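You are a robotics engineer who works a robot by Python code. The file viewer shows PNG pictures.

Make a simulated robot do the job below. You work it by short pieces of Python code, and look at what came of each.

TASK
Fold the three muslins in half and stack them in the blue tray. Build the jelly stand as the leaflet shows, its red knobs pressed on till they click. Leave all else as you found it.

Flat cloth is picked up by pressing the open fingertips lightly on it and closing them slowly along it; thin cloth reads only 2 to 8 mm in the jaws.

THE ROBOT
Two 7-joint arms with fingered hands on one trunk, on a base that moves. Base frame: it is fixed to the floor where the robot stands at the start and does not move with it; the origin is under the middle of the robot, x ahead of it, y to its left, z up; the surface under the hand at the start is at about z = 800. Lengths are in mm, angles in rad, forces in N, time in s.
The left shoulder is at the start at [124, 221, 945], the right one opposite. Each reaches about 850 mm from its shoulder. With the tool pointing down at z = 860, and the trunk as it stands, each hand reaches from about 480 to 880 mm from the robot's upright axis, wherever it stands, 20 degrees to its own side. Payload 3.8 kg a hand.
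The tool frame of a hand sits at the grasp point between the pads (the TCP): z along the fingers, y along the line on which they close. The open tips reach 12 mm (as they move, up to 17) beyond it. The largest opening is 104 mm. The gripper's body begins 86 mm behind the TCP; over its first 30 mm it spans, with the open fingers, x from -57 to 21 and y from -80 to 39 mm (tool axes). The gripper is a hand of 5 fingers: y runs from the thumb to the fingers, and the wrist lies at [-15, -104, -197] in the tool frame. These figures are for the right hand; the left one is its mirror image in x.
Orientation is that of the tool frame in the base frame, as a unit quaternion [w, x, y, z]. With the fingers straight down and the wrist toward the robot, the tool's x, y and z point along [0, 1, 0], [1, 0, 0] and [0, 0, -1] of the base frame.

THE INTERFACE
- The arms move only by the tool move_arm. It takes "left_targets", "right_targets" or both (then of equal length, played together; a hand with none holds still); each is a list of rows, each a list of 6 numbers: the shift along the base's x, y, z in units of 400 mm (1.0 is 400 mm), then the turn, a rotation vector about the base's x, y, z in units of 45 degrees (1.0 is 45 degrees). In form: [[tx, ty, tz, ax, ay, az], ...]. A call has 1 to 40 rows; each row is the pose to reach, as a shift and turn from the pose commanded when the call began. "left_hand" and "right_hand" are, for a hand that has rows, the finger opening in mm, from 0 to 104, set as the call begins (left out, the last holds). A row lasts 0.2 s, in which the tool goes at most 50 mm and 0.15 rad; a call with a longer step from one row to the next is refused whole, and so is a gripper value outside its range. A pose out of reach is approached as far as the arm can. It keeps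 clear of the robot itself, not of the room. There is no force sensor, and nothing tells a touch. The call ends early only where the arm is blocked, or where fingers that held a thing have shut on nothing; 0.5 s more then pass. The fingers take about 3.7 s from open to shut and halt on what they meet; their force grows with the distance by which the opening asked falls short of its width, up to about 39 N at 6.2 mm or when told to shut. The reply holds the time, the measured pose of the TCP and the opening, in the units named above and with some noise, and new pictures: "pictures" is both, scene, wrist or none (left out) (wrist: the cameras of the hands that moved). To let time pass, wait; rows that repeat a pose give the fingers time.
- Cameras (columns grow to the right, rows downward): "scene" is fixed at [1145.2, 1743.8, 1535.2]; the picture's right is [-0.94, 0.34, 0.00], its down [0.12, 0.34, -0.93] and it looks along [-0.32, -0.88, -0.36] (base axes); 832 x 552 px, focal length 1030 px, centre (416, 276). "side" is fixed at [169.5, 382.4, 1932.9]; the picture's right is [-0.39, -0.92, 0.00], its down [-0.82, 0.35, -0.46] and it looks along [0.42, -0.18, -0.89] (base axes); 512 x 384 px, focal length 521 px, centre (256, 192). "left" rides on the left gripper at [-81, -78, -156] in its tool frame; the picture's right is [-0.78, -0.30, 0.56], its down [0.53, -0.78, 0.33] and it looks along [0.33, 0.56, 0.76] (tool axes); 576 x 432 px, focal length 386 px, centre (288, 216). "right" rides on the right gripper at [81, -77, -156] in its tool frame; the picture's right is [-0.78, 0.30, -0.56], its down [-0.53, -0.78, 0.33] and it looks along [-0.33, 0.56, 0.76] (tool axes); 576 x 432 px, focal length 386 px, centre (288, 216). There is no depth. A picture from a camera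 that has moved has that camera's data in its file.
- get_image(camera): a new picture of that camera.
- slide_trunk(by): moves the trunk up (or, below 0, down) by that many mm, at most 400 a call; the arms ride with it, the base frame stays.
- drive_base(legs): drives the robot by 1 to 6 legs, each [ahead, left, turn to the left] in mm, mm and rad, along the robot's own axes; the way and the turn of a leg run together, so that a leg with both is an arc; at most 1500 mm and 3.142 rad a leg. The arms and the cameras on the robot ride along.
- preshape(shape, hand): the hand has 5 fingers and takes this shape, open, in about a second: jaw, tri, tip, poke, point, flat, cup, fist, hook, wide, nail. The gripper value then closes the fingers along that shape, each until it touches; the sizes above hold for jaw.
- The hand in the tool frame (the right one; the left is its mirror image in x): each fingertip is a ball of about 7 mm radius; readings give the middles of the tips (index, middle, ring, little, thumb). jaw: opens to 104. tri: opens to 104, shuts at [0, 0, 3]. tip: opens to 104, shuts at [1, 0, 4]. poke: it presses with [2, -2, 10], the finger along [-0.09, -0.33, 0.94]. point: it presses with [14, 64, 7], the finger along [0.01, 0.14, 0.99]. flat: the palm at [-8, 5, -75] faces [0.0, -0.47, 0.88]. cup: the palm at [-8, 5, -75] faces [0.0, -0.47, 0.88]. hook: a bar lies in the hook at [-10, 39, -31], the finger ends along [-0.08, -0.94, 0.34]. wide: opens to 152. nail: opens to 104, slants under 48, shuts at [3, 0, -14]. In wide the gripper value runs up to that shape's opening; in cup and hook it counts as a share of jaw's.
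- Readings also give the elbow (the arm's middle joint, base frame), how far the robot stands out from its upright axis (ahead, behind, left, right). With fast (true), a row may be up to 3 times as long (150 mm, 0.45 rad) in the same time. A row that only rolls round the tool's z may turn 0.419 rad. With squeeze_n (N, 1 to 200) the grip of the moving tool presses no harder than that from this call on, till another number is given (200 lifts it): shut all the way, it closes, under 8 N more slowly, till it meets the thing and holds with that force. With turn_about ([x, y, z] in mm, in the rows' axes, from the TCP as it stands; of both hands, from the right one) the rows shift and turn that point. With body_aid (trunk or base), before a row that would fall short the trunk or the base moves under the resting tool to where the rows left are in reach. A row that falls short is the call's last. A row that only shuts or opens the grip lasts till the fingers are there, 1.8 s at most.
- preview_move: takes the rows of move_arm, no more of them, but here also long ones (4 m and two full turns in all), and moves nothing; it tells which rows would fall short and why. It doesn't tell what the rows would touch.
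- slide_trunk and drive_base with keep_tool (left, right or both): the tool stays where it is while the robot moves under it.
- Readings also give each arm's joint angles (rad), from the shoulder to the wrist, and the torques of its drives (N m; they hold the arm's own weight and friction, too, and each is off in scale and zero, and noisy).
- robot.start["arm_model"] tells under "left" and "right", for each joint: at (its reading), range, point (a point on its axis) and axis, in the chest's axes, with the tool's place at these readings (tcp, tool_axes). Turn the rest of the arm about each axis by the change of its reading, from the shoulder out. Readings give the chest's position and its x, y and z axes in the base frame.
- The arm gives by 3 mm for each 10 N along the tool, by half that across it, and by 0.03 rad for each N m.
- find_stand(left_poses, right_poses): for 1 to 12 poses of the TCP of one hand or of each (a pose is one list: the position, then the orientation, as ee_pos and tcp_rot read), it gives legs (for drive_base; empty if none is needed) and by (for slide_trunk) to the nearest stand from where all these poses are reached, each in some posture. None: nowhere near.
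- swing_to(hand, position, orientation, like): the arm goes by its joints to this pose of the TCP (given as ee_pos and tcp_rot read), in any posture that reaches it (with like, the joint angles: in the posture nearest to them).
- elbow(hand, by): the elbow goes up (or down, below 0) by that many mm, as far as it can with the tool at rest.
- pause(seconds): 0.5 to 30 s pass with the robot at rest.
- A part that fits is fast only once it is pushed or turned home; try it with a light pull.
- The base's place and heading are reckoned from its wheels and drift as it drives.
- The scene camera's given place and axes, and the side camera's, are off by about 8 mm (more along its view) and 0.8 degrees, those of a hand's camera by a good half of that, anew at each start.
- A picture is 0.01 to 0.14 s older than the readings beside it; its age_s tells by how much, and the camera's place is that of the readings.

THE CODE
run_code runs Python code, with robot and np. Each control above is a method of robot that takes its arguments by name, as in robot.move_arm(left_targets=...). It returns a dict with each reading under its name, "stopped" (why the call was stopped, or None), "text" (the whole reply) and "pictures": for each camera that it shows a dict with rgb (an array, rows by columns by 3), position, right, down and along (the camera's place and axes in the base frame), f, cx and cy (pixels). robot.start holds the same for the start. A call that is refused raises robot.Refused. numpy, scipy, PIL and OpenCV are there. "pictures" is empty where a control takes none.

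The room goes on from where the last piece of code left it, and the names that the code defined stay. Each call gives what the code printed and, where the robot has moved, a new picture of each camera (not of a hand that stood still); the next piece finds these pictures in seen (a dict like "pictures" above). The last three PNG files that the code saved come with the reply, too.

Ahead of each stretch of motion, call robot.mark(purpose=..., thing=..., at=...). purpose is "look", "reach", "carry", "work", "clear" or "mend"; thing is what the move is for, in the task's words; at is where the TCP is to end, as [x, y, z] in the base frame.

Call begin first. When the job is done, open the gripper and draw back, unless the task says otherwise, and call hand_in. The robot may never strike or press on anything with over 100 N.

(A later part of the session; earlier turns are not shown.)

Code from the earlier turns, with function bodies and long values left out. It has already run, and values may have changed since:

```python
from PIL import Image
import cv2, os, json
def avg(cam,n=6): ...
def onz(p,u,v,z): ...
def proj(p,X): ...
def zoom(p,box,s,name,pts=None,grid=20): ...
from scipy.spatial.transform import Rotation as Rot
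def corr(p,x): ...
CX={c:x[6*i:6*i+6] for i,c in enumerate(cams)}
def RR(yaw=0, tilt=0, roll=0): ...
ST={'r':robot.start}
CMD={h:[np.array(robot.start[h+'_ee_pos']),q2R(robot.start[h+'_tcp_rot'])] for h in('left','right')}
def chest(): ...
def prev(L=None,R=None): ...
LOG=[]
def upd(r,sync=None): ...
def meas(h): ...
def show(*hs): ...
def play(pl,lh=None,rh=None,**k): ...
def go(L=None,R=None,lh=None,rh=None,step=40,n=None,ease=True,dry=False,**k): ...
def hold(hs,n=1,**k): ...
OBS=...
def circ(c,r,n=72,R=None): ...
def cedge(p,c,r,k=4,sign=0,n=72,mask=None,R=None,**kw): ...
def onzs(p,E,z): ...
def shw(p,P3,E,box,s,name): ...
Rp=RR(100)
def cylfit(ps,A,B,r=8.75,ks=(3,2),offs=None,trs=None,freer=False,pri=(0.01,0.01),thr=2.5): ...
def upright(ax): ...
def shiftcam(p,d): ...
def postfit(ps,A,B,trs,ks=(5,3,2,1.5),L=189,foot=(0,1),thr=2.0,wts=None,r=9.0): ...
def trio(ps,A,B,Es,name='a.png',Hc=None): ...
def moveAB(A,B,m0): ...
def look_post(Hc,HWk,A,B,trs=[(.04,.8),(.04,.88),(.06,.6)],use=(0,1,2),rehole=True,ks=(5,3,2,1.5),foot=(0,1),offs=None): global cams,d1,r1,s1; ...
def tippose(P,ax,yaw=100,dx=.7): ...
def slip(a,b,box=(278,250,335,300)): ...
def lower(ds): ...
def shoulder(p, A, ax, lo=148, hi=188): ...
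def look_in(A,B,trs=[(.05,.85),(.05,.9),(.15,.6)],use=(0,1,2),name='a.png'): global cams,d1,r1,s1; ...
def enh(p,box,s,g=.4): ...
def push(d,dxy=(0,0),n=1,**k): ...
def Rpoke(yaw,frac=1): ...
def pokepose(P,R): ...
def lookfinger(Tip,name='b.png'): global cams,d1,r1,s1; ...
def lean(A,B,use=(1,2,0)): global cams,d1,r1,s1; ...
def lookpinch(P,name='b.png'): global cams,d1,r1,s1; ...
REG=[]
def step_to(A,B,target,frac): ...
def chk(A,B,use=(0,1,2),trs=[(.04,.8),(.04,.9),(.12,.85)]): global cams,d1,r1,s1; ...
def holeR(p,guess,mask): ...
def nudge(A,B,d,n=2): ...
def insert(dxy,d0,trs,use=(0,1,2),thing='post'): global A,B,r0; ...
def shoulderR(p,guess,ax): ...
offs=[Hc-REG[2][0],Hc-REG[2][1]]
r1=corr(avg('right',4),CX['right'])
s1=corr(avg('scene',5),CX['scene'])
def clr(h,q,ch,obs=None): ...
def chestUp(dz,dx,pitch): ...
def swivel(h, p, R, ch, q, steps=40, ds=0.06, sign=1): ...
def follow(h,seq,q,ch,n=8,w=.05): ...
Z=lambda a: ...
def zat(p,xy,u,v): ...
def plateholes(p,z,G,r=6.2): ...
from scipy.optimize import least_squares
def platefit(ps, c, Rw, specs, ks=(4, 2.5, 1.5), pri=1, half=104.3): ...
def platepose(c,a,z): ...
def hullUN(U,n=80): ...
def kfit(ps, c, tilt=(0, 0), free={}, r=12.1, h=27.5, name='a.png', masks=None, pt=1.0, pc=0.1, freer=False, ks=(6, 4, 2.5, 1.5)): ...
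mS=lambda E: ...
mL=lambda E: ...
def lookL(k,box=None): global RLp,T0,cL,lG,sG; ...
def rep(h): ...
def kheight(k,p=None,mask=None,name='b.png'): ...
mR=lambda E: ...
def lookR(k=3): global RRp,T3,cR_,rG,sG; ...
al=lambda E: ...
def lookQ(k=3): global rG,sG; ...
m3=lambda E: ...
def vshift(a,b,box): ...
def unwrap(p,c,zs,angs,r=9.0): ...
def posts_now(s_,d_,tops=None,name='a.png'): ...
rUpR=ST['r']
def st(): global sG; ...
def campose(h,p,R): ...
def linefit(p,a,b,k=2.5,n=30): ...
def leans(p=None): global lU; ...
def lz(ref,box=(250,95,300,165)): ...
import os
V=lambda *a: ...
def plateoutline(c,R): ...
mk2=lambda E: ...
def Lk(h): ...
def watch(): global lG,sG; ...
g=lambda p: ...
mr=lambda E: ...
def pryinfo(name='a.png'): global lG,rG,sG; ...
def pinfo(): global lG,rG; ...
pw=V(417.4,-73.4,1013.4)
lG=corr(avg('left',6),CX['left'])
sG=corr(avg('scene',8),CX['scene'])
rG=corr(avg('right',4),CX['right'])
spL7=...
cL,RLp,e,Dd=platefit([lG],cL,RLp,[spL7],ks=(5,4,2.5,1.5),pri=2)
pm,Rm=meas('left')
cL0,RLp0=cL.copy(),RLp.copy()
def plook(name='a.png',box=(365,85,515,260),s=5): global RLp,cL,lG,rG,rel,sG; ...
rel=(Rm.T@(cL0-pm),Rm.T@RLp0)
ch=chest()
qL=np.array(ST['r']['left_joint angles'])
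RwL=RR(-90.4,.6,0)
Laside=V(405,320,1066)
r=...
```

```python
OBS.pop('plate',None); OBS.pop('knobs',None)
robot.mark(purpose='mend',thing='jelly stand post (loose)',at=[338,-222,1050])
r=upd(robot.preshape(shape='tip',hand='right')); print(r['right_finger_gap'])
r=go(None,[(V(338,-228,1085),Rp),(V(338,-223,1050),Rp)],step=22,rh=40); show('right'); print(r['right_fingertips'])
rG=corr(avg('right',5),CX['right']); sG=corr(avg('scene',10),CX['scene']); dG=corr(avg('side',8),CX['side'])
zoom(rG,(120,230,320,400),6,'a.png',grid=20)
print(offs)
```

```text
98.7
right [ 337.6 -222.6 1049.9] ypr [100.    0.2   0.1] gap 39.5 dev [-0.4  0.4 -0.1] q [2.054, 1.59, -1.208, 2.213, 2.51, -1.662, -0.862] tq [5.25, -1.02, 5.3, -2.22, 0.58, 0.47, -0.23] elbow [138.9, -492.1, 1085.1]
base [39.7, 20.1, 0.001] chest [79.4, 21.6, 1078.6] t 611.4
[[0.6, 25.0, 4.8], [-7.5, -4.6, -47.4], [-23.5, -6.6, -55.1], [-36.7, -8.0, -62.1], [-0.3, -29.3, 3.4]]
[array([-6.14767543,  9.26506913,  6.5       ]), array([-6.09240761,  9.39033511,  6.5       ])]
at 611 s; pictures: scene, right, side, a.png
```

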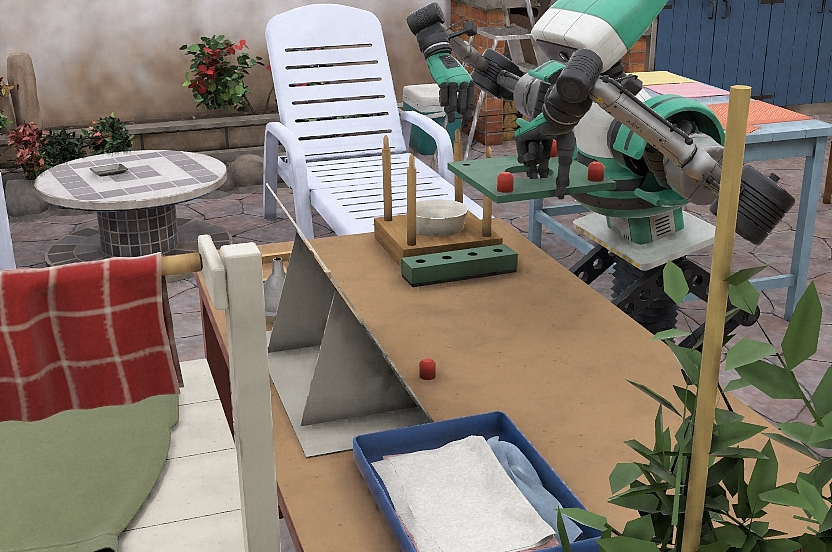

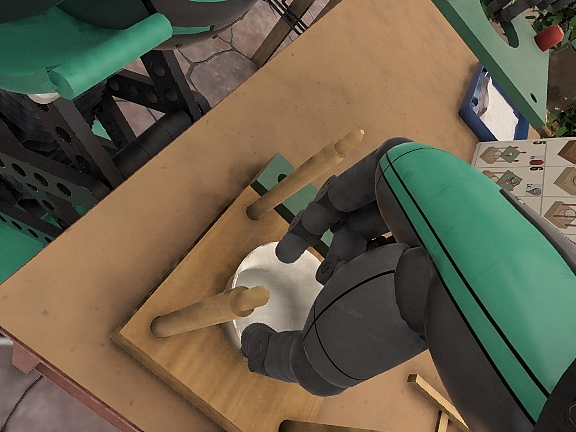

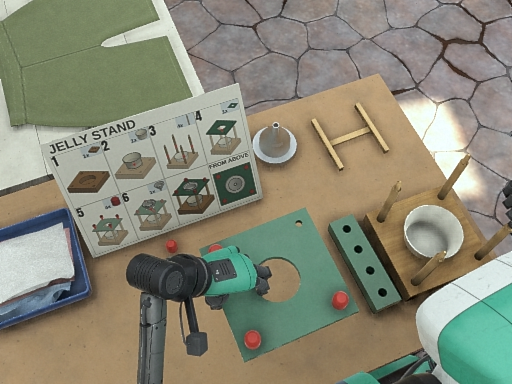

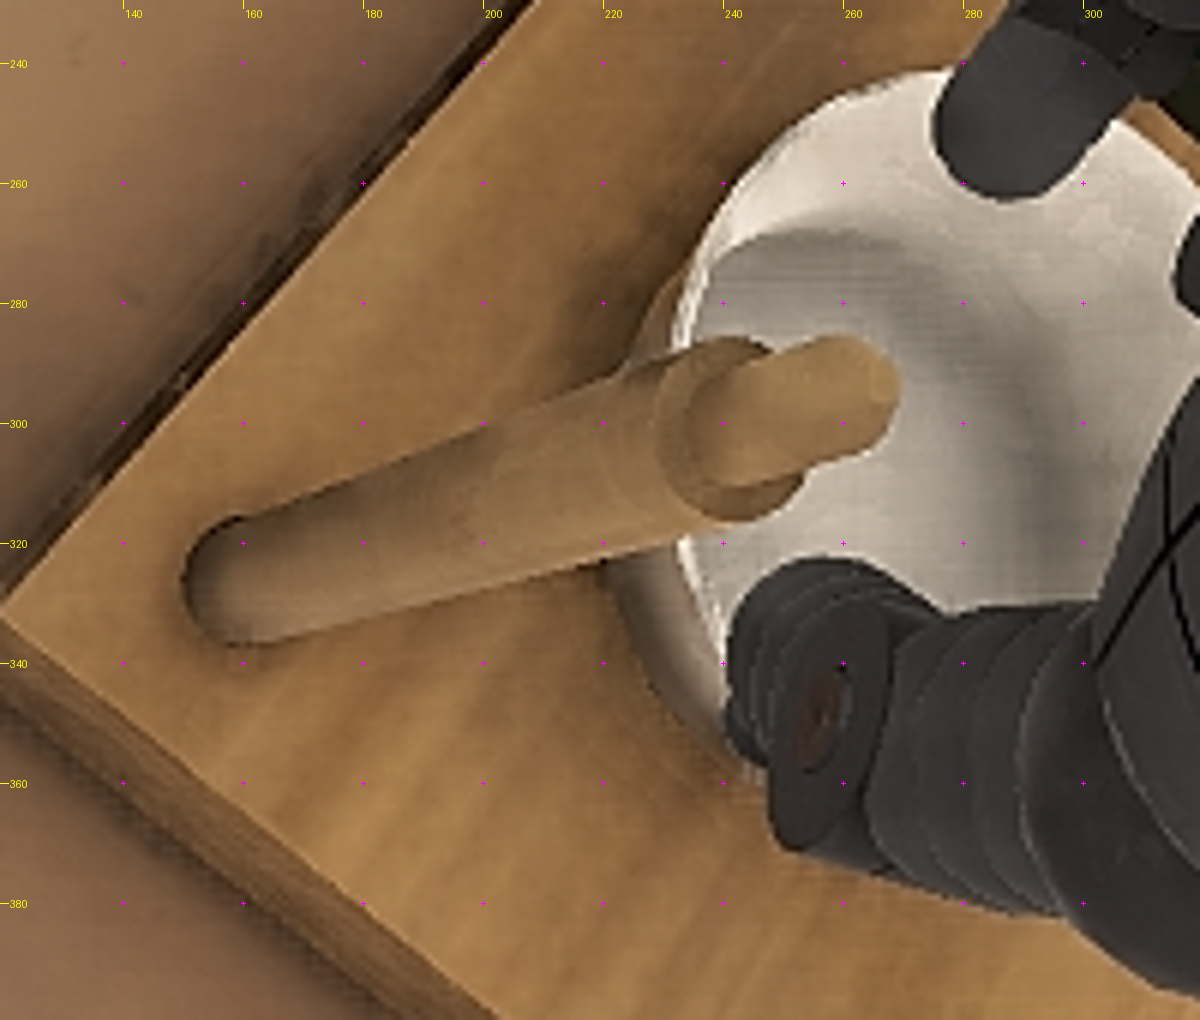

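```python
def standR(p,gs,gf,name='a.png'):
    Sh=shoulderR(p,np.r_[gs[:2],1006.5],V(0,0,1)); u0,u1=proj(p,np.array([np.r_[gf[:2],850.5],Sh])); d=(u0-u1)/np.linalg.norm(u0-u1)
    H=np.r_[gf[:2],850.5]
    for k in (5,3):
        E=cedge(p,H,9.3,k,0,120); c=proj(p,H); E=E[((E-c)@d)>-1.5]; P=onzs(p,E,850.5)[:,:2]
        s=least_squares(lambda x:np.linalg.norm(P-x,axis=1)-9.3,H[:2],loss='cauchy',f_scale=.3); H=np.r_[s.x,850.5]
    print('shoulder',Sh.round(1),'foot',H.round(1),'lean',(Sh-H)[:2].round(1),np.abs(s.fun).mean().round(2))
    U=proj(p,np.array([H,Sh])); shw(p,[circ(Sh,9.05,36),circ(H,9.3,36),circ(Sh+(Sh-H)/6,1.8,10)],E,(*(U.min(0)-30),*(U.max(0)+35)),6,name); return Sh,H
Sh,Hc=standR(rG,onz(rG,242,301,1006.5),onz(rG,160.5,326,850.5))
def allleans(name='b.png',vis=None):
    global REG
    out={};Ea=[[],[]]
    TR=vis or {0:[(.08,.9),(.08,.9)],1:[(.08,.9),(.08,.9)],2:[(.05,.5),(.08,.9)],3:[(.3,.95),(.08,.9)]}
    for k,trs in TR.items():
        xx,res_,Es=cylfit([sG,dG],np.r_[FT[k][:2],844],np.r_[FT[k][2:4],999],r=9.05,ks=(4,3,2,1.5),trs=trs); FT[k]=xx
        print(k,'foot',xx[:2].round(1),'lean',(xx[2:4]-xx[:2]).round(1),res_)
        for i in (0,1): Ea[i].append(np.vstack(Es[i]))
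    a=shw(sG,[circ(REG[0][0],9.4,12)],np.vstack(Ea[0]),(365,115,515,260),5.5,None); b=shw(dG,[circ(np.r_[FT[k][:2],844],9.4,16) for k in range(4)],np.vstack(Ea[1]),(362,150,512,305),5.2,None)
    o=Image.new('RGB',(1610,810)); o.paste(a,(0,0)); o.paste(b,(830,0)); o.save(name)
FT={k:np.r_[REG[k][1][:2],REG[k][1][:2]+np.array(l)] for k,l in enumerate([(-4,2),(3,1),(-3,-3),(2,-4)])}
allleans()
```

```text
shoulder [ 339.2 -221.1 1006.5] foot [ 337.6 -217.5  850.5] lean [ 1.6 -3.7] 0.21
0 foot [506.2 -71.7] lean [-1.7  0.2] 0.06
1 foot [ 501.2 -231.7] lean [1.7 1.3] 0.12
2 foot [345.5 -70.3] lean [-1.6  4.3] 0.17
3 foot [ 340.8 -227.1] lean [ 3.3 -3. ] 0.14
at 611 s; pictures: a.png, b.png
```

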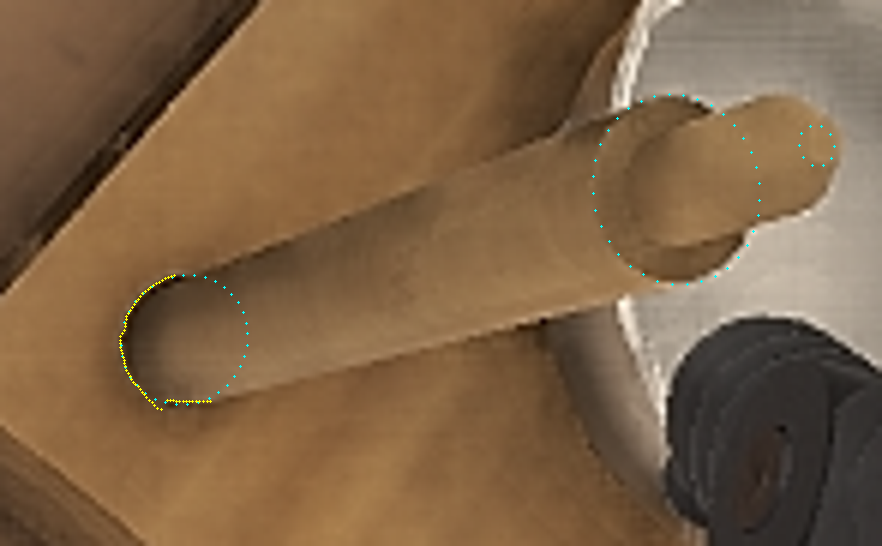

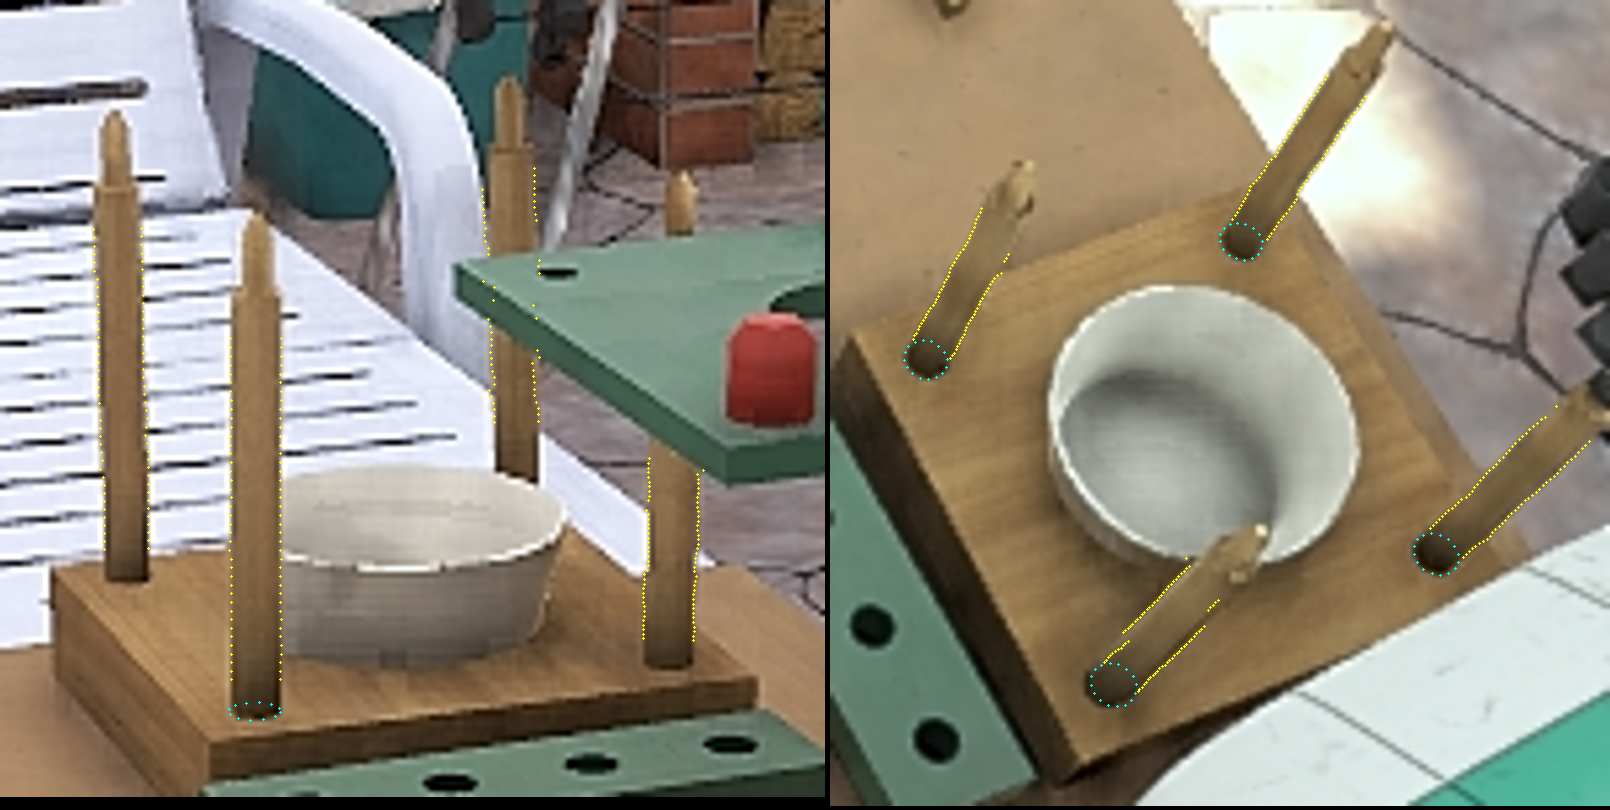

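```python
L_=[(g_,t[0],t[4]) for h,s,g_,t in LOG if h=='right' and s=='tip']
last=None
for g_,a,b in L_:
    k=(g_,tuple(a),tuple(b))
    if k!=last: print(g_,a,b)
    last=k
```

```text
92.4 [ 2.1 56.7  2.8] [ -0.5 -53.8   3.6]
32.1 [-0.4 22.9  4.7] [  0.  -24.2   2.8]
12.0 [ 1.4 11.   3.7] [ -0.4 -17.6   2.5]
12.2 [ 1.4 11.   3.7] [ -0.4 -17.6   2.5]
10.3 [2.2 3.2 0.4] [ 0.3 -8.9  1.3]
0.0 [1.9 3.9 4.3] [ 0.7 -7.2  3.6]
32.3 [-0.4 23.4  3.7] [ -0.7 -24.9   4. ]
25.6 [-0.1 18.7  4.3] [  0.  -20.1   2.4]
15.1 [ 0.7 10.3  4.2] [  0.4 -18.4   3.4]
14.7 [ 0.7 10.3  4.2] [  0.4 -18.4   3.4]
13.4 [ 0.7 10.3  4.2] [  0.1 -17.5   2.7]
12.2 [2.3 8.6 4.8] [  0.1 -17.5   2.7]
12.2 [2.  8.8 3.1] [  0.1 -17.5   2.7]
12.4 [2.  8.8 3.1] [ -1.4 -16.8   3.4]
0.0 [2.3 4.6 4.5] [ 0.  -7.9  2.6]
13.2 [-1.1 13.5  3.7] [ -0.2 -14.2   2.6]
91.1 [ 0.  57.7  1.6] [ -0.1 -56.7   1.8]
24.1 [ 0.5 19.   4.1] [ -0.3 -20.4   2.4]
5.2 [ 1.1 11.2  5.4] [  0.3 -11.8   2.4]
8.4 [1.  9.9 4. ] [  0.3 -11.8   2.4]
7.8 [1.  9.9 4. ] [  0.3 -11.8   2.4]
8.4 [0.8 8.2 3.7] [  0.1 -11.7   2. ]
8.4 [0.6 8.  3.4] [  0.1 -11.4   2.2]
8.6 [0.6 8.  3.4] [ -0.7 -12.4   1.7]
8.8 [1.4 6.7 3. ] [  0.8 -11.8   3.5]
22.5 [ 0.2 17.8  4.1] [  0.4 -19.8   3.3]
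24.8 [ 0.  18.5  4.4] [  0.4 -19.8   3.3]
5.5 [0.6 6.6 3.9] [  0.4 -12.9   2.3]
4.2 [1.2 8.3 4.7] [  1.3 -13.1   3.2]
4.8 [1.2 8.3 4.7] [  0.8 -13.7   2.8]
3.4 [2.1 3.1 3.5] [  1.4 -10.2   2.4]
24.1 [ 1.  19.2  4.5] [  0.  -21.4   2.6]
24.4 [ 0.  20.1  4.2] [  0.  -21.4   2.6]
6.3 [0.9 8.2 4. ] [ -0.1 -11.4   3.1]
7.3 [0.9 8.2 4. ] [ -0.1 -11.4   3.1]
6.3 [2.4 8.2 4.3] [  0.7 -11.3   2.9]
6.3 [2.4 8.2 4.3] [  0.2 -10.7   3.3]
6.7 [2.4 8.2 4.3] [  0.2 -10.7   3.3]
25.0 [ 0.7 19.5  3.8] [ -0.2 -21.8   3.4]
26.0 [ 0.7 19.5  3.8] [ -0.2 -21.8   3.4]
8.0 [ 1.5 10.   4.4] [ -0.3 -11.1   2.7]
7.1 [ 1.5 10.   4.4] [ -0.3 -11.1   2.7]
8.4 [ 1.5 10.   4.4] [  1.5 -10.7   2.2]
8.0 [1.2 9.  3.9] [  1.1 -10.9   3. ]
7.8 [1.2 9.  4.7] [  0.1 -11.1   1.8]
8.4 [1.3 9.1 4.3] [  0.1 -11.1   1.8]
24.8 [-0.5 20.4  4.2] [  0.  -19.9   3.7]
78.8 [-0.4 46.6  4.5] [  0.  -48.2   3.7]
98.7 [ 0.6 56.9  3.4] [  0.1 -59.1   1.8]
39.5 [ 0.6 25.   4.8] [ -0.3 -29.3   3.4]
at 611 s; pictures: none, as the robot has not moved
```

```python
offs=[Hc-np.r_[FT[3][:2],844]]*2; print(offs); Hc4=Hc.copy()
tT=V(.6,-.8,0); pp=np.r_[Sh[:2]+[.1,-.2],1016.8]-Rp@tT
robot.mark(purpose='mend',thing='jelly stand post (loose)',at=list(pp))
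r=go(None,[(pp+[0,0,20],Rp),(pp,Rp)],n=5,rh=24); r0=r; rep('right')
lookpinch(Sh+[0.2,-.5,26])
```

```text
[array([-3.17578523,  9.61781427,  6.5       ]), array([-3.17578523,  9.61781427,  6.5       ])]
None right [ 339.6 -220.6 1016.6] dev [-0.1 -0.2 -0.2] gap 25.8 F [-0. -0. -0.] [[0.0, 19.2, 3.6], [-9.4, -3.3, -47.6], [-0.5, -20.5, 3.6]]
at 613 s; pictures: scene, right, side, b.png
```

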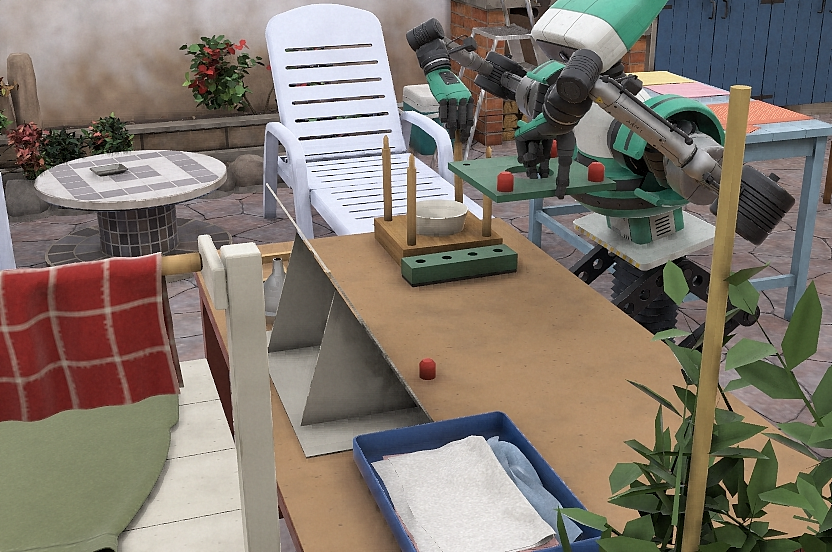

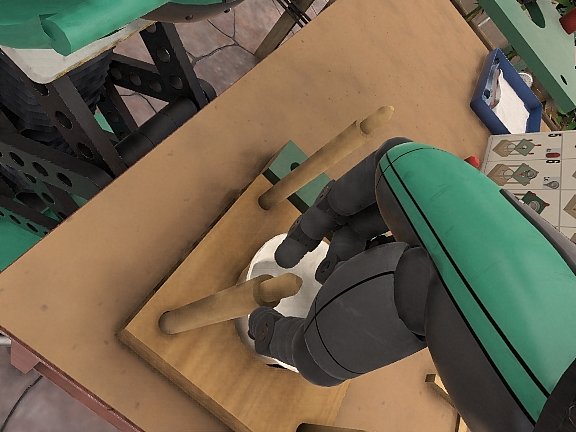

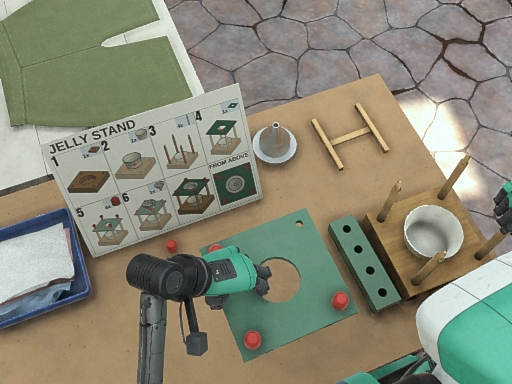

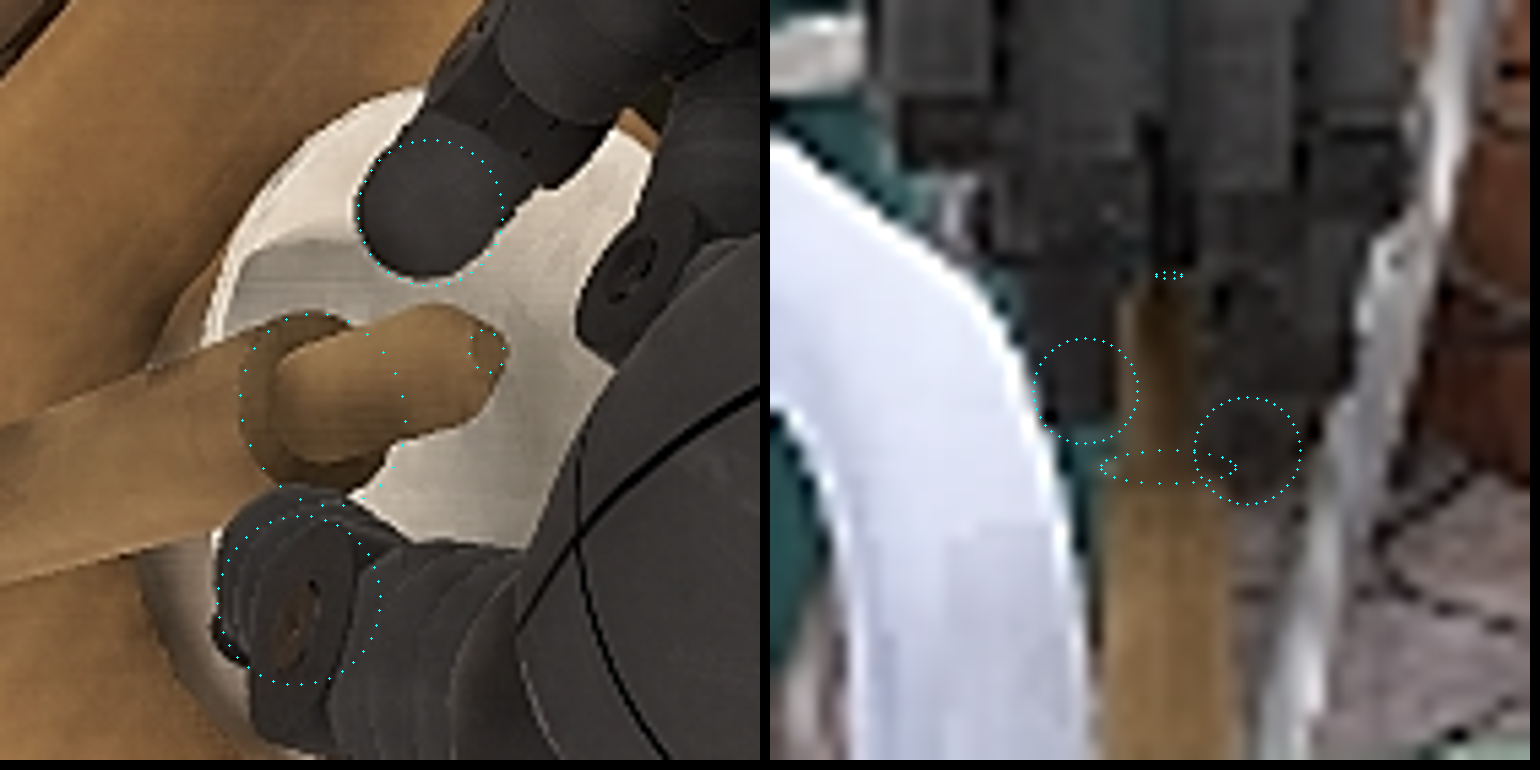

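```python
pp=CMD['right'][0].copy()
r=hold(['right'],2,rh=0,squeeze_n=8); rep('right'); r0=r
ps=pp+V(-2.3,3.2,0)
robot.mark(purpose='work',thing='jelly stand post (light pull)',at=list(ps+[0,0,3]))
r=play({'right':[(pp+V(-1.2,1.6,0),Rp),(ps,Rp),(ps+[0,0,1.5],Rp),(ps+[0,0,2.5],Rp)]}); rep('right')
A=Hc.copy(); A,B=chk(A,A+[0,0,156],trs=[(.04,.85),(.33,.95),(.08,.7)])
```

```text
None right [ 340.  -220.4 1016.1] dev [ 0.3  0.  -0.7] gap 9.7 F [ 0.   0.3 -1.5] [[1.4, 9.1, 4.4], [-9.3, -2.8, -54.2], [0.0, -11.7, 1.9]]
None right [ 337.4 -217.3 1017.9] dev [-0.  -0.1 -1.4] gap 9.9 F [-0.1  0.8 -4.4] [[1.3, 9.6, 2.7], [-9.5, -2.7, -58.0], [0.0, -11.7, 1.9]]
foot-hole [-0.05 -0.53  0.  ] top-hole [  0.2   0.4 156. ] 0.14
at 616 s; pictures: scene, right, side, a.png
```

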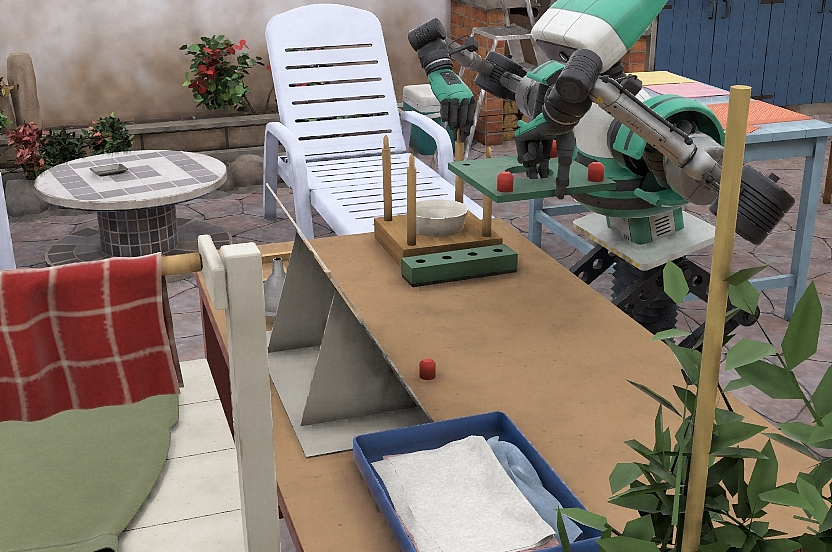

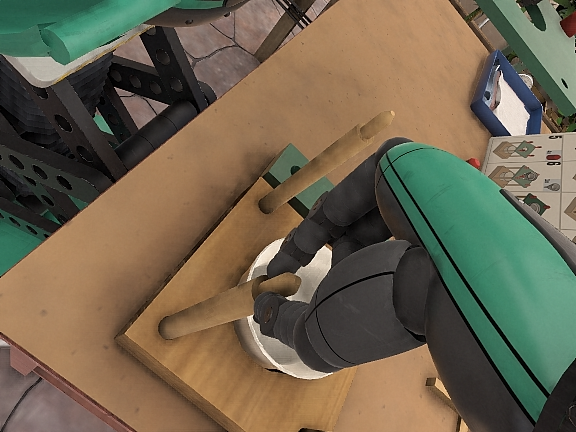

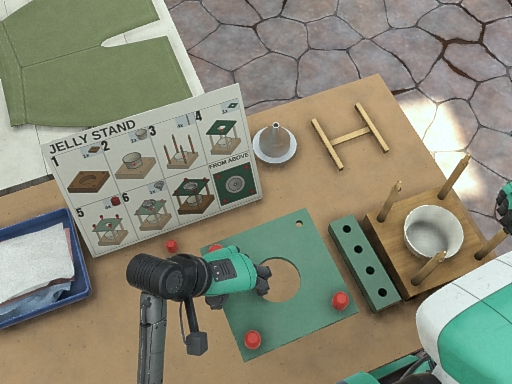

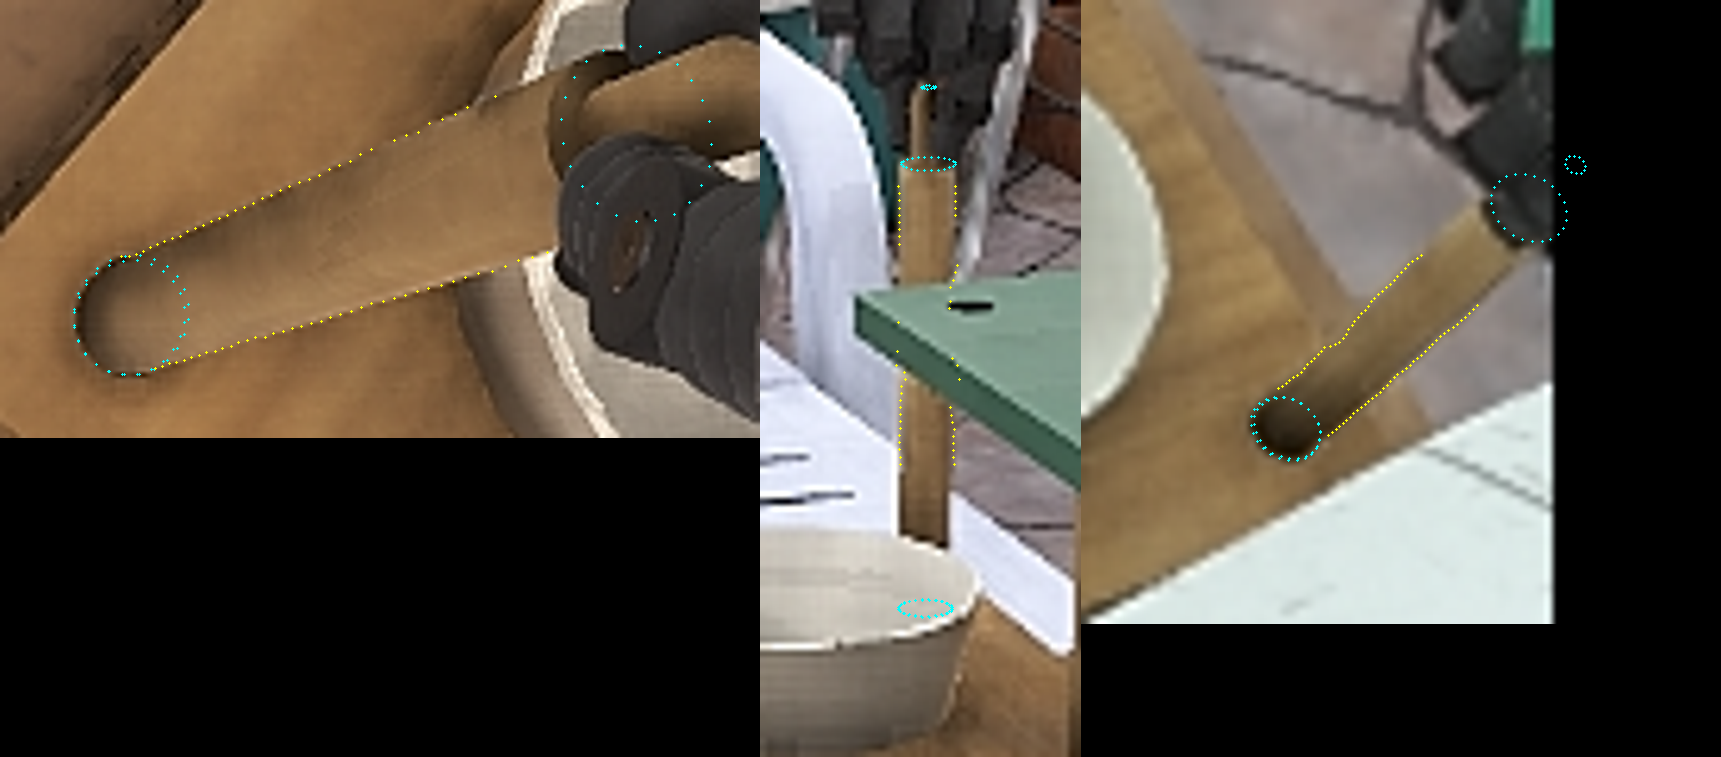

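```python
def rise(sref,Hc_):
    u,v=proj(shiftcam(sref,offs[0]),np.r_[Hc_[:2],1006]); s=corr(avg('scene',8),CX['scene']); return float(vshift(sref,s,(int(u)-5,int(v)-3,int(u)+5,int(v)+7))[1])*np.linalg.norm(sref['position']-Hc_)/1030/-.96
ra=r1; print('rise so far',round(rise(sG,Hc),1))
r=play({'right':[(ps+[0,0,4],Rp),(ps+[0,0,5.5],Rp)]}); rep('right'); rb=corr(avg('right',4),CX['right'])
print('rise',round(rise(sG,Hc),1),'slip px',[float(v) for v in vshift(ra,rb,(286,270,306,292))])
a=Image.fromarray(ra['rgb']).crop((230,240,330,340)).resize((700,700),Image.BICUBIC); b=Image.fromarray(rb['rgb']).crop((230,240,330,340)).resize((700,700),Image.BICUBIC)
o=Image.new('RGB',(1400,700)); o.paste(a,(0,0)); o.paste(b,(700,0)); o.save('a.png')
```

```text
rise so far 5.9
None right [ 335.5 -217.3 1022.9] dev [-1.9 -0.1  0.6] gap 8.2 F [-3.8 -0.   1. ] [[2.7, 6.2, 2.7], [-9.0, -2.7, -58.7], [2.5, -6.8, 1.4]]
rise 7.0 slip px [-0.88, 4.0, 0.66]
at 617 s; pictures: scene, right, side, a.png
```

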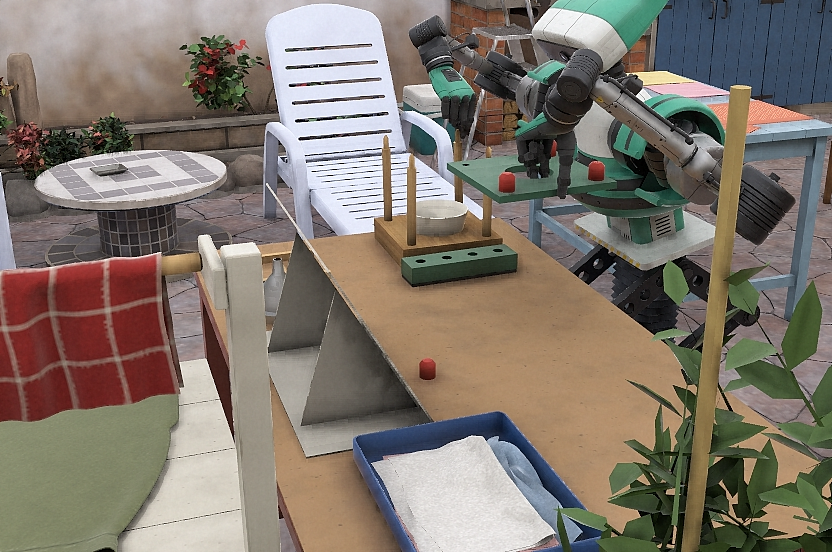

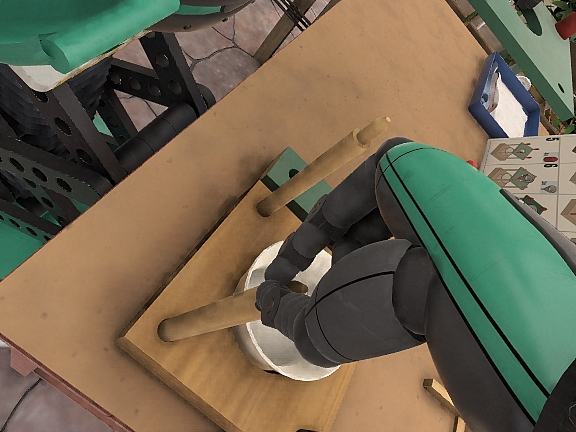

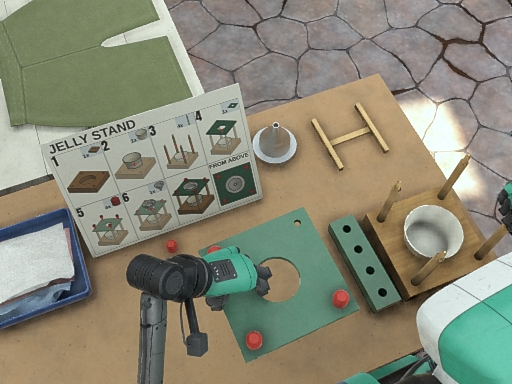

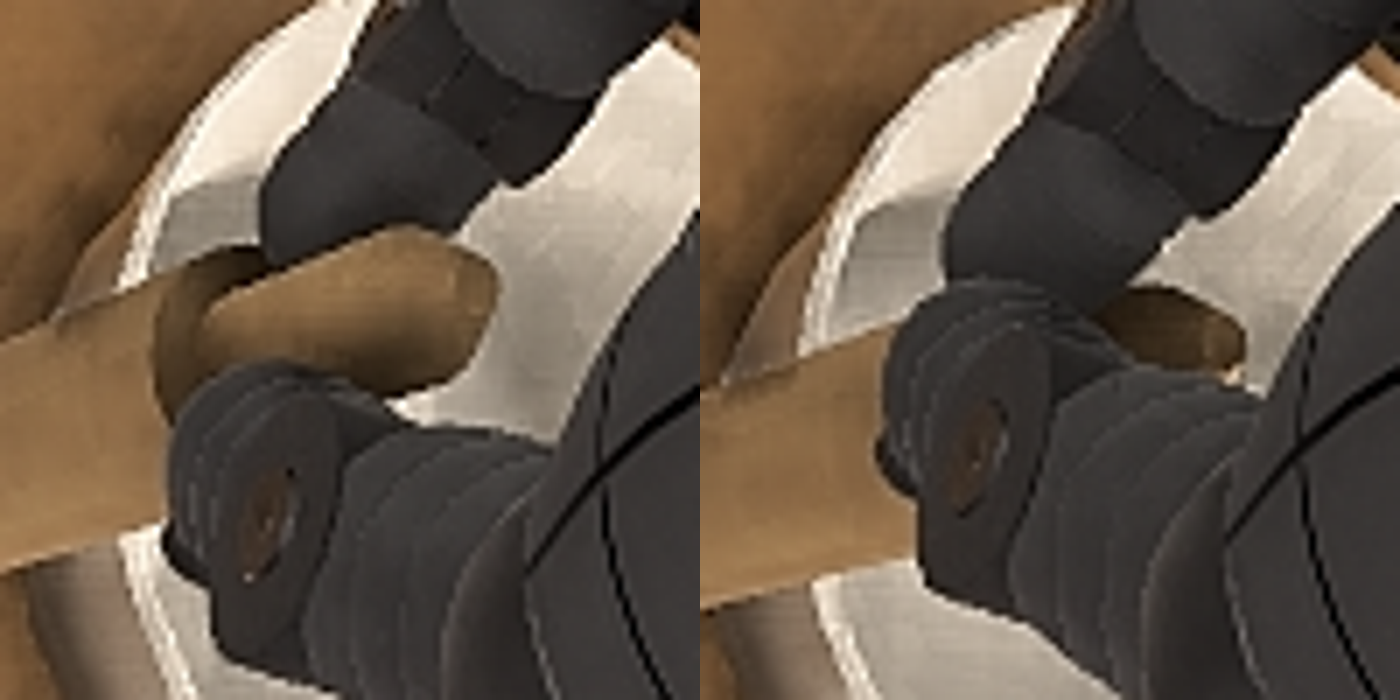

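```python
sPre=corr(avg('scene',10),CX['scene'])
robot.mark(purpose='mend',thing='jelly stand post (loose)',at=list(ps+[0,0,5.5]))
r=hold(['right'],2,rh=24); rep('right')
rG=corr(avg('right',5),CX['right']); sN=corr(avg('scene',10),CX['scene'])
ims=[Image.fromarray(p['rgb']).crop((445,118,475,165)).resize((450,705),Image.BICUBIC) for p in (sG,s1,sPre,sN)]
o=Image.new('RGB',(1800,705)); [o.paste(a,(450*i,0)) for i,a in enumerate(ims)]; o.save('b.png')
Sh,Hc=standR(rG,Sh+[0,3,0],Hc)
```

```text
None right [ 337.5 -217.1 1022.1] dev [ 0.1  0.1 -0.2] gap 24.1 F [0.2 0.1 0.8] [[0.0, 18.9, 4.5], [-8.3, -3.4, -48.1], [-0.5, -19.8, 3.0]]
shoulder [ 339.9 -215.9 1006.5] foot [ 337.5 -217.8  850.5] lean [2.4 1.9] 0.14
at 619 s; pictures: scene, right, side, b.png, a.png
```

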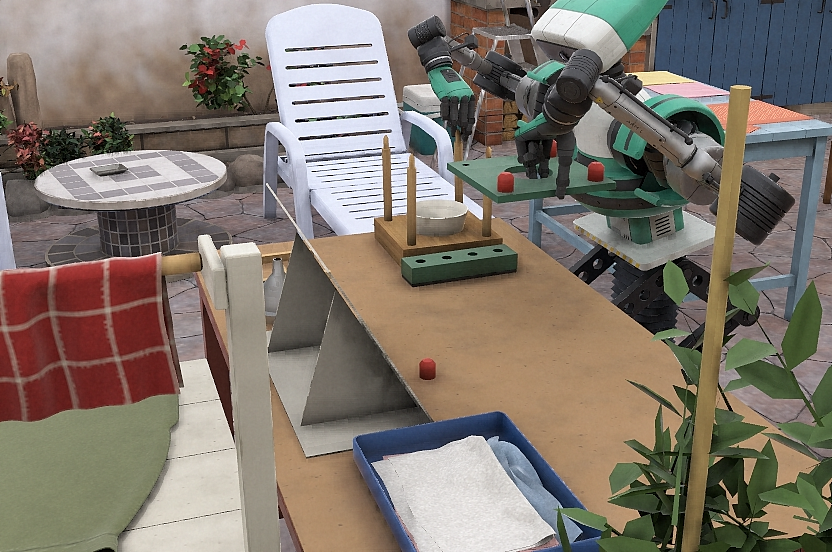

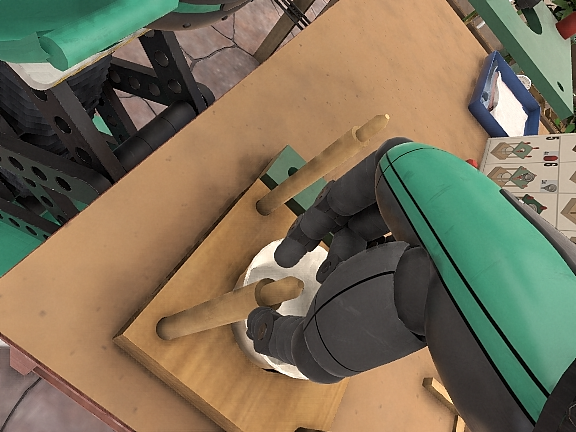

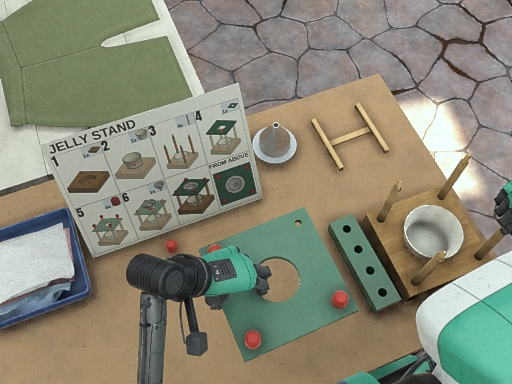

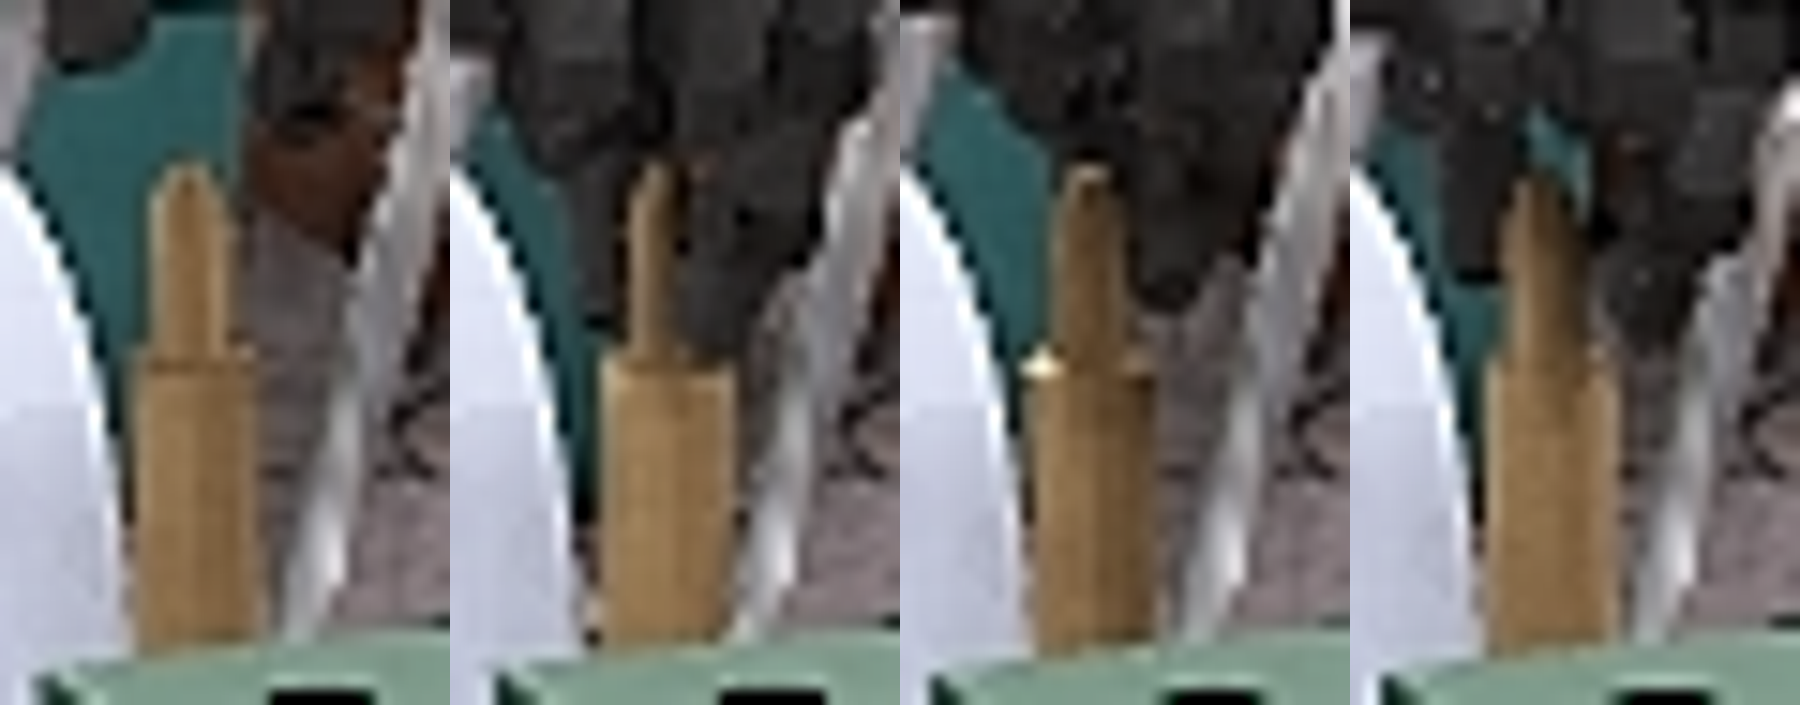

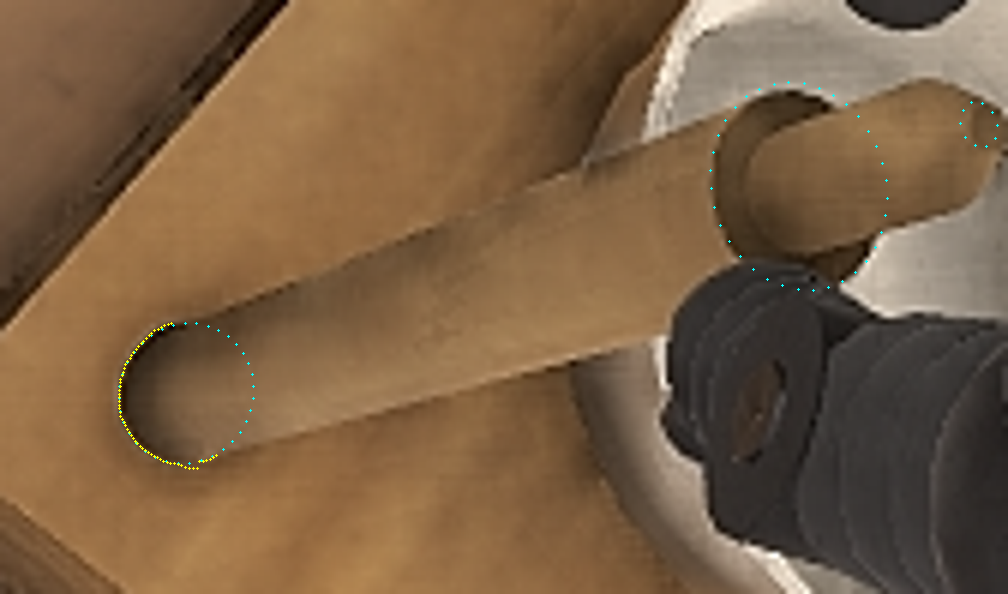

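```python
for n_ in ['rUp','rUpR','rDn','sP','sPrev','sH','dH','dG2','rH','rF','sF','a0','I']:
    v=globals()[n_]
    print(n_,type(v),(np.round(v['position'],1) if isinstance(v,dict) and 'position' in v else (list(v.keys())[:6] if isinstance(v,dict) else getattr(v,'shape',None))))
fs=sorted(os.listdir('pics'),key=lambda f:os.path.getmtime('pics/'+f)); print(len(fs),fs[-5:])
```

```text
rUp <class 'dict'> [ 271.8 -310.6 1200.1]
rUpR <class 'dict'> ['stopped', 'text', 'clock', 'left_ee_pos', 'left_tcp_rot', 'left_finger_gap']
rDn <class 'dict'> [ 271.8 -310.6 1195.9]
sP <class 'dict'> [1145.2 1743.8 1535.2]
sPrev <class 'dict'> [1145.2 1743.8 1535.2]
sH <class 'dict'> [1147.4 1739.4 1535. ]
dH <class 'dict'> [ 170.6  387.1 1936.2]
dG2 <class 'dict'> [ 170.6  387.1 1936.2]
rH <class 'dict'> [ 272.6 -310.8 1202.9]
rF <class 'dict'> [ 312.3 -277.2 1168.6]
sF <class 'dict'> [1147.4 1739.4 1535. ]
a0 <class 'numpy.float64'> ()
I <class 'numpy.ndarray'> (292, 90)
7394 ['719_right.png', '3004_scene.json', '2052_side.png', '793_scene.json', '2812_left.json']
at 619 s; pictures: none, as the robot has not moved
```

```python
import glob,re
J=sorted([(int(re.match(r'(\d+)_',f).group(1)),f) for f in os.listdir('pics') if f.endswith('.json') and re.match(r'\d+_',f)])
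print(J[-1],open('pics/'+J[-1][1]).read()[:600]); print(rUpR['clock'],rUpR['right_ee_pos'])
last=None; seqs=[]
for i,f in J:
    if i<2400: continue
    if 'right' in f:
        j=json.load(open('pics/'+f)); p=np.round(j['position'],0)
        if last is None or np.abs(p-last).max()>1.1: print(i,p,j.get('clock',j.get('time')))
        last=p
```

```text
(3401, '3401_side.json') {"position": [169.5, 382.4, 1932.9], "right": [-0.3942, -0.919, 0.0], "down": [-0.8181, 0.3509, -0.4557], "along": [0.4188, -0.1796, -0.8902], "f": 521.0, "cx": 256.0, "cy": 192.0, "age_s": 0.081}
532.6 [337.6, -220.3, 1043.4]
2406 [ 261. -307. 1210.] None
2408 [ 261. -306. 1192.] None
2420 [ 259. -306. 1185.] None
2432 [ 256. -305. 1180.] None
2456 [ 253. -304. 1215.] None
2468 [ 297. -362. 1208.] None
2475 [ 298. -363. 1189.] None
2487 [ 299. -361. 1180.] None
2498 [ 298. -365. 1179.] None
2521 [ 274. -315. 1234.] None
2528 [ 271. -311. 1196.] None
2547 [ 270. -311. 1199.] None
2596 [ 270. -311. 1195.] None
2677 [ 271. -312. 1202.] None
2756 [ 267. -308. 1196.] None
2780 [ 264. -310. 1196.] None
2791 [ 424. -141. 1211.] None
2818 [ 422. -145. 1198.] None
2874 [ 412. -239. 1198.] None
2890 [ 413. -239. 1173.] None
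2905 [ 421. -243. 1172.] None
2930 [ 414. -258. 1169.] None
2941 [ 413. -253. 1169.] None
2969 [ 414. -253. 1165.] None
3058 [ 273. -321. 1228.] None
3093 [ 273. -330. 1181.] None
3118 [ 268. -296. 1200.] None
3144 [ 273. -333. 1181.] None
3184 [ 269. -330. 1186.] None
3196 [ 268. -340. 1220.] None
3226 [ 271. -332. 1281.] None
3302 [ 271. -314. 1206.] None
3327 [ 273. -312. 1173.] None
3340 [ 271. -309. 1174.] None
3362 [ 269. -309. 1179.] None
3386 [ 271. -309. 1178.] None
at 619 s; pictures: none, as the robot has not moved
```

```python
print([(i,f.split('_')[1][:2]) for i,f in J if 2520<=i<=2790 and 'json' in f and ('right' in f)])
def pavg(cam,a,b):
    L=[np.array(Image.open('pics/%d_%s.png'%(i,cam)).convert('RGB')).astype(float) for i,f in J if a<=i<=b and cam in f]; print(cam,a,b,len(L)); return np.mean(L,0)
A0_=pavg('scene',2530,2545); A1_=pavg('scene',2549,2594); A2_=pavg('scene',2598,2675); A3_=pavg('scene',2679,2754); A4_=pavg('scene',2758,2778)
ims=[Image.fromarray(np.uint8(a)).crop((368,112,512,256)).resize((720,720),Image.BICUBIC) for a in (A2_,A3_)]
o=Image.new('RGB',(1440,720)); [o.paste(a,(720*i,0)) for i,a in enumerate(ims)]; o.save('a.png')
Image.fromarray(np.uint8(np.clip(128+3*(A3_-A2_),0,255))).crop((368,112,512,266)).resize((1008,1078),Image.BICUBIC).save('b.png')
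```

```text
[(2521, 'ri'), (2522, 'ri'), (2523, 'ri'), (2524, 'ri'), (2525, 'ri'), (2528, 'ri'), (2529, 'ri'), (2530, 'ri'), (2531, 'ri'), (2532, 'ri'), (2547, 'ri'), (2548, 'ri'), (2549, 'ri'), (2550, 'ri'), (2551, 'ri'), (2552, 'ri'), (2567, 'ri'), (2568, 'ri'), (2569, 'ri'), (2570, 'ri'), (2571, 'ri'), (2572, 'ri'), (2573, 'ri'), (2574, 'ri'), (2575, 'ri'), (2576, 'ri'), (2577, 'ri'), (2578, 'ri'), (2579, 'ri'), (2580, 'ri'), (2581, 'ri'), (2582, 'ri'), (2583, 'ri'), (2584, 'ri'), (2585, 'ri'), (2586, 'ri'), (2587, 'ri'), (2588, 'ri'), (2589, 'ri'), (2590, 'ri'), (2591, 'ri'), (2592, 'ri'), (2593, 'ri'), (2594, 'ri'), (2596, 'ri'), (2597, 'ri'), (2598, 'ri'), (2599, 'ri'), (2600, 'ri'), (2601, 'ri'), (2602, 'ri'), (2603, 'ri'), (2604, 'ri'), (2605, 'ri'), (2606, 'ri'), (2607, 'ri'), (2608, 'ri'), (2609, 'ri'), (2610, 'ri'), (2611, 'ri'), (2624, 'ri'), (2652, 'ri'), (2677, 'ri'), (2682, 'ri'), (2695, 'ri'), (2714, 'ri'), (2715, 'ri'), (2716, 'ri'), (2717, 'ri'), (2718, 'ri'), (2719, 'ri'), (2756, 'ri'), (2780, 'ri')]
scene 2530 2545 12
scene 2549 2594 8
scene 2598 2675 48
scene 2679 2754 26
scene 2758 2778 8
at 619 s; pictures: a.png, b.png
```

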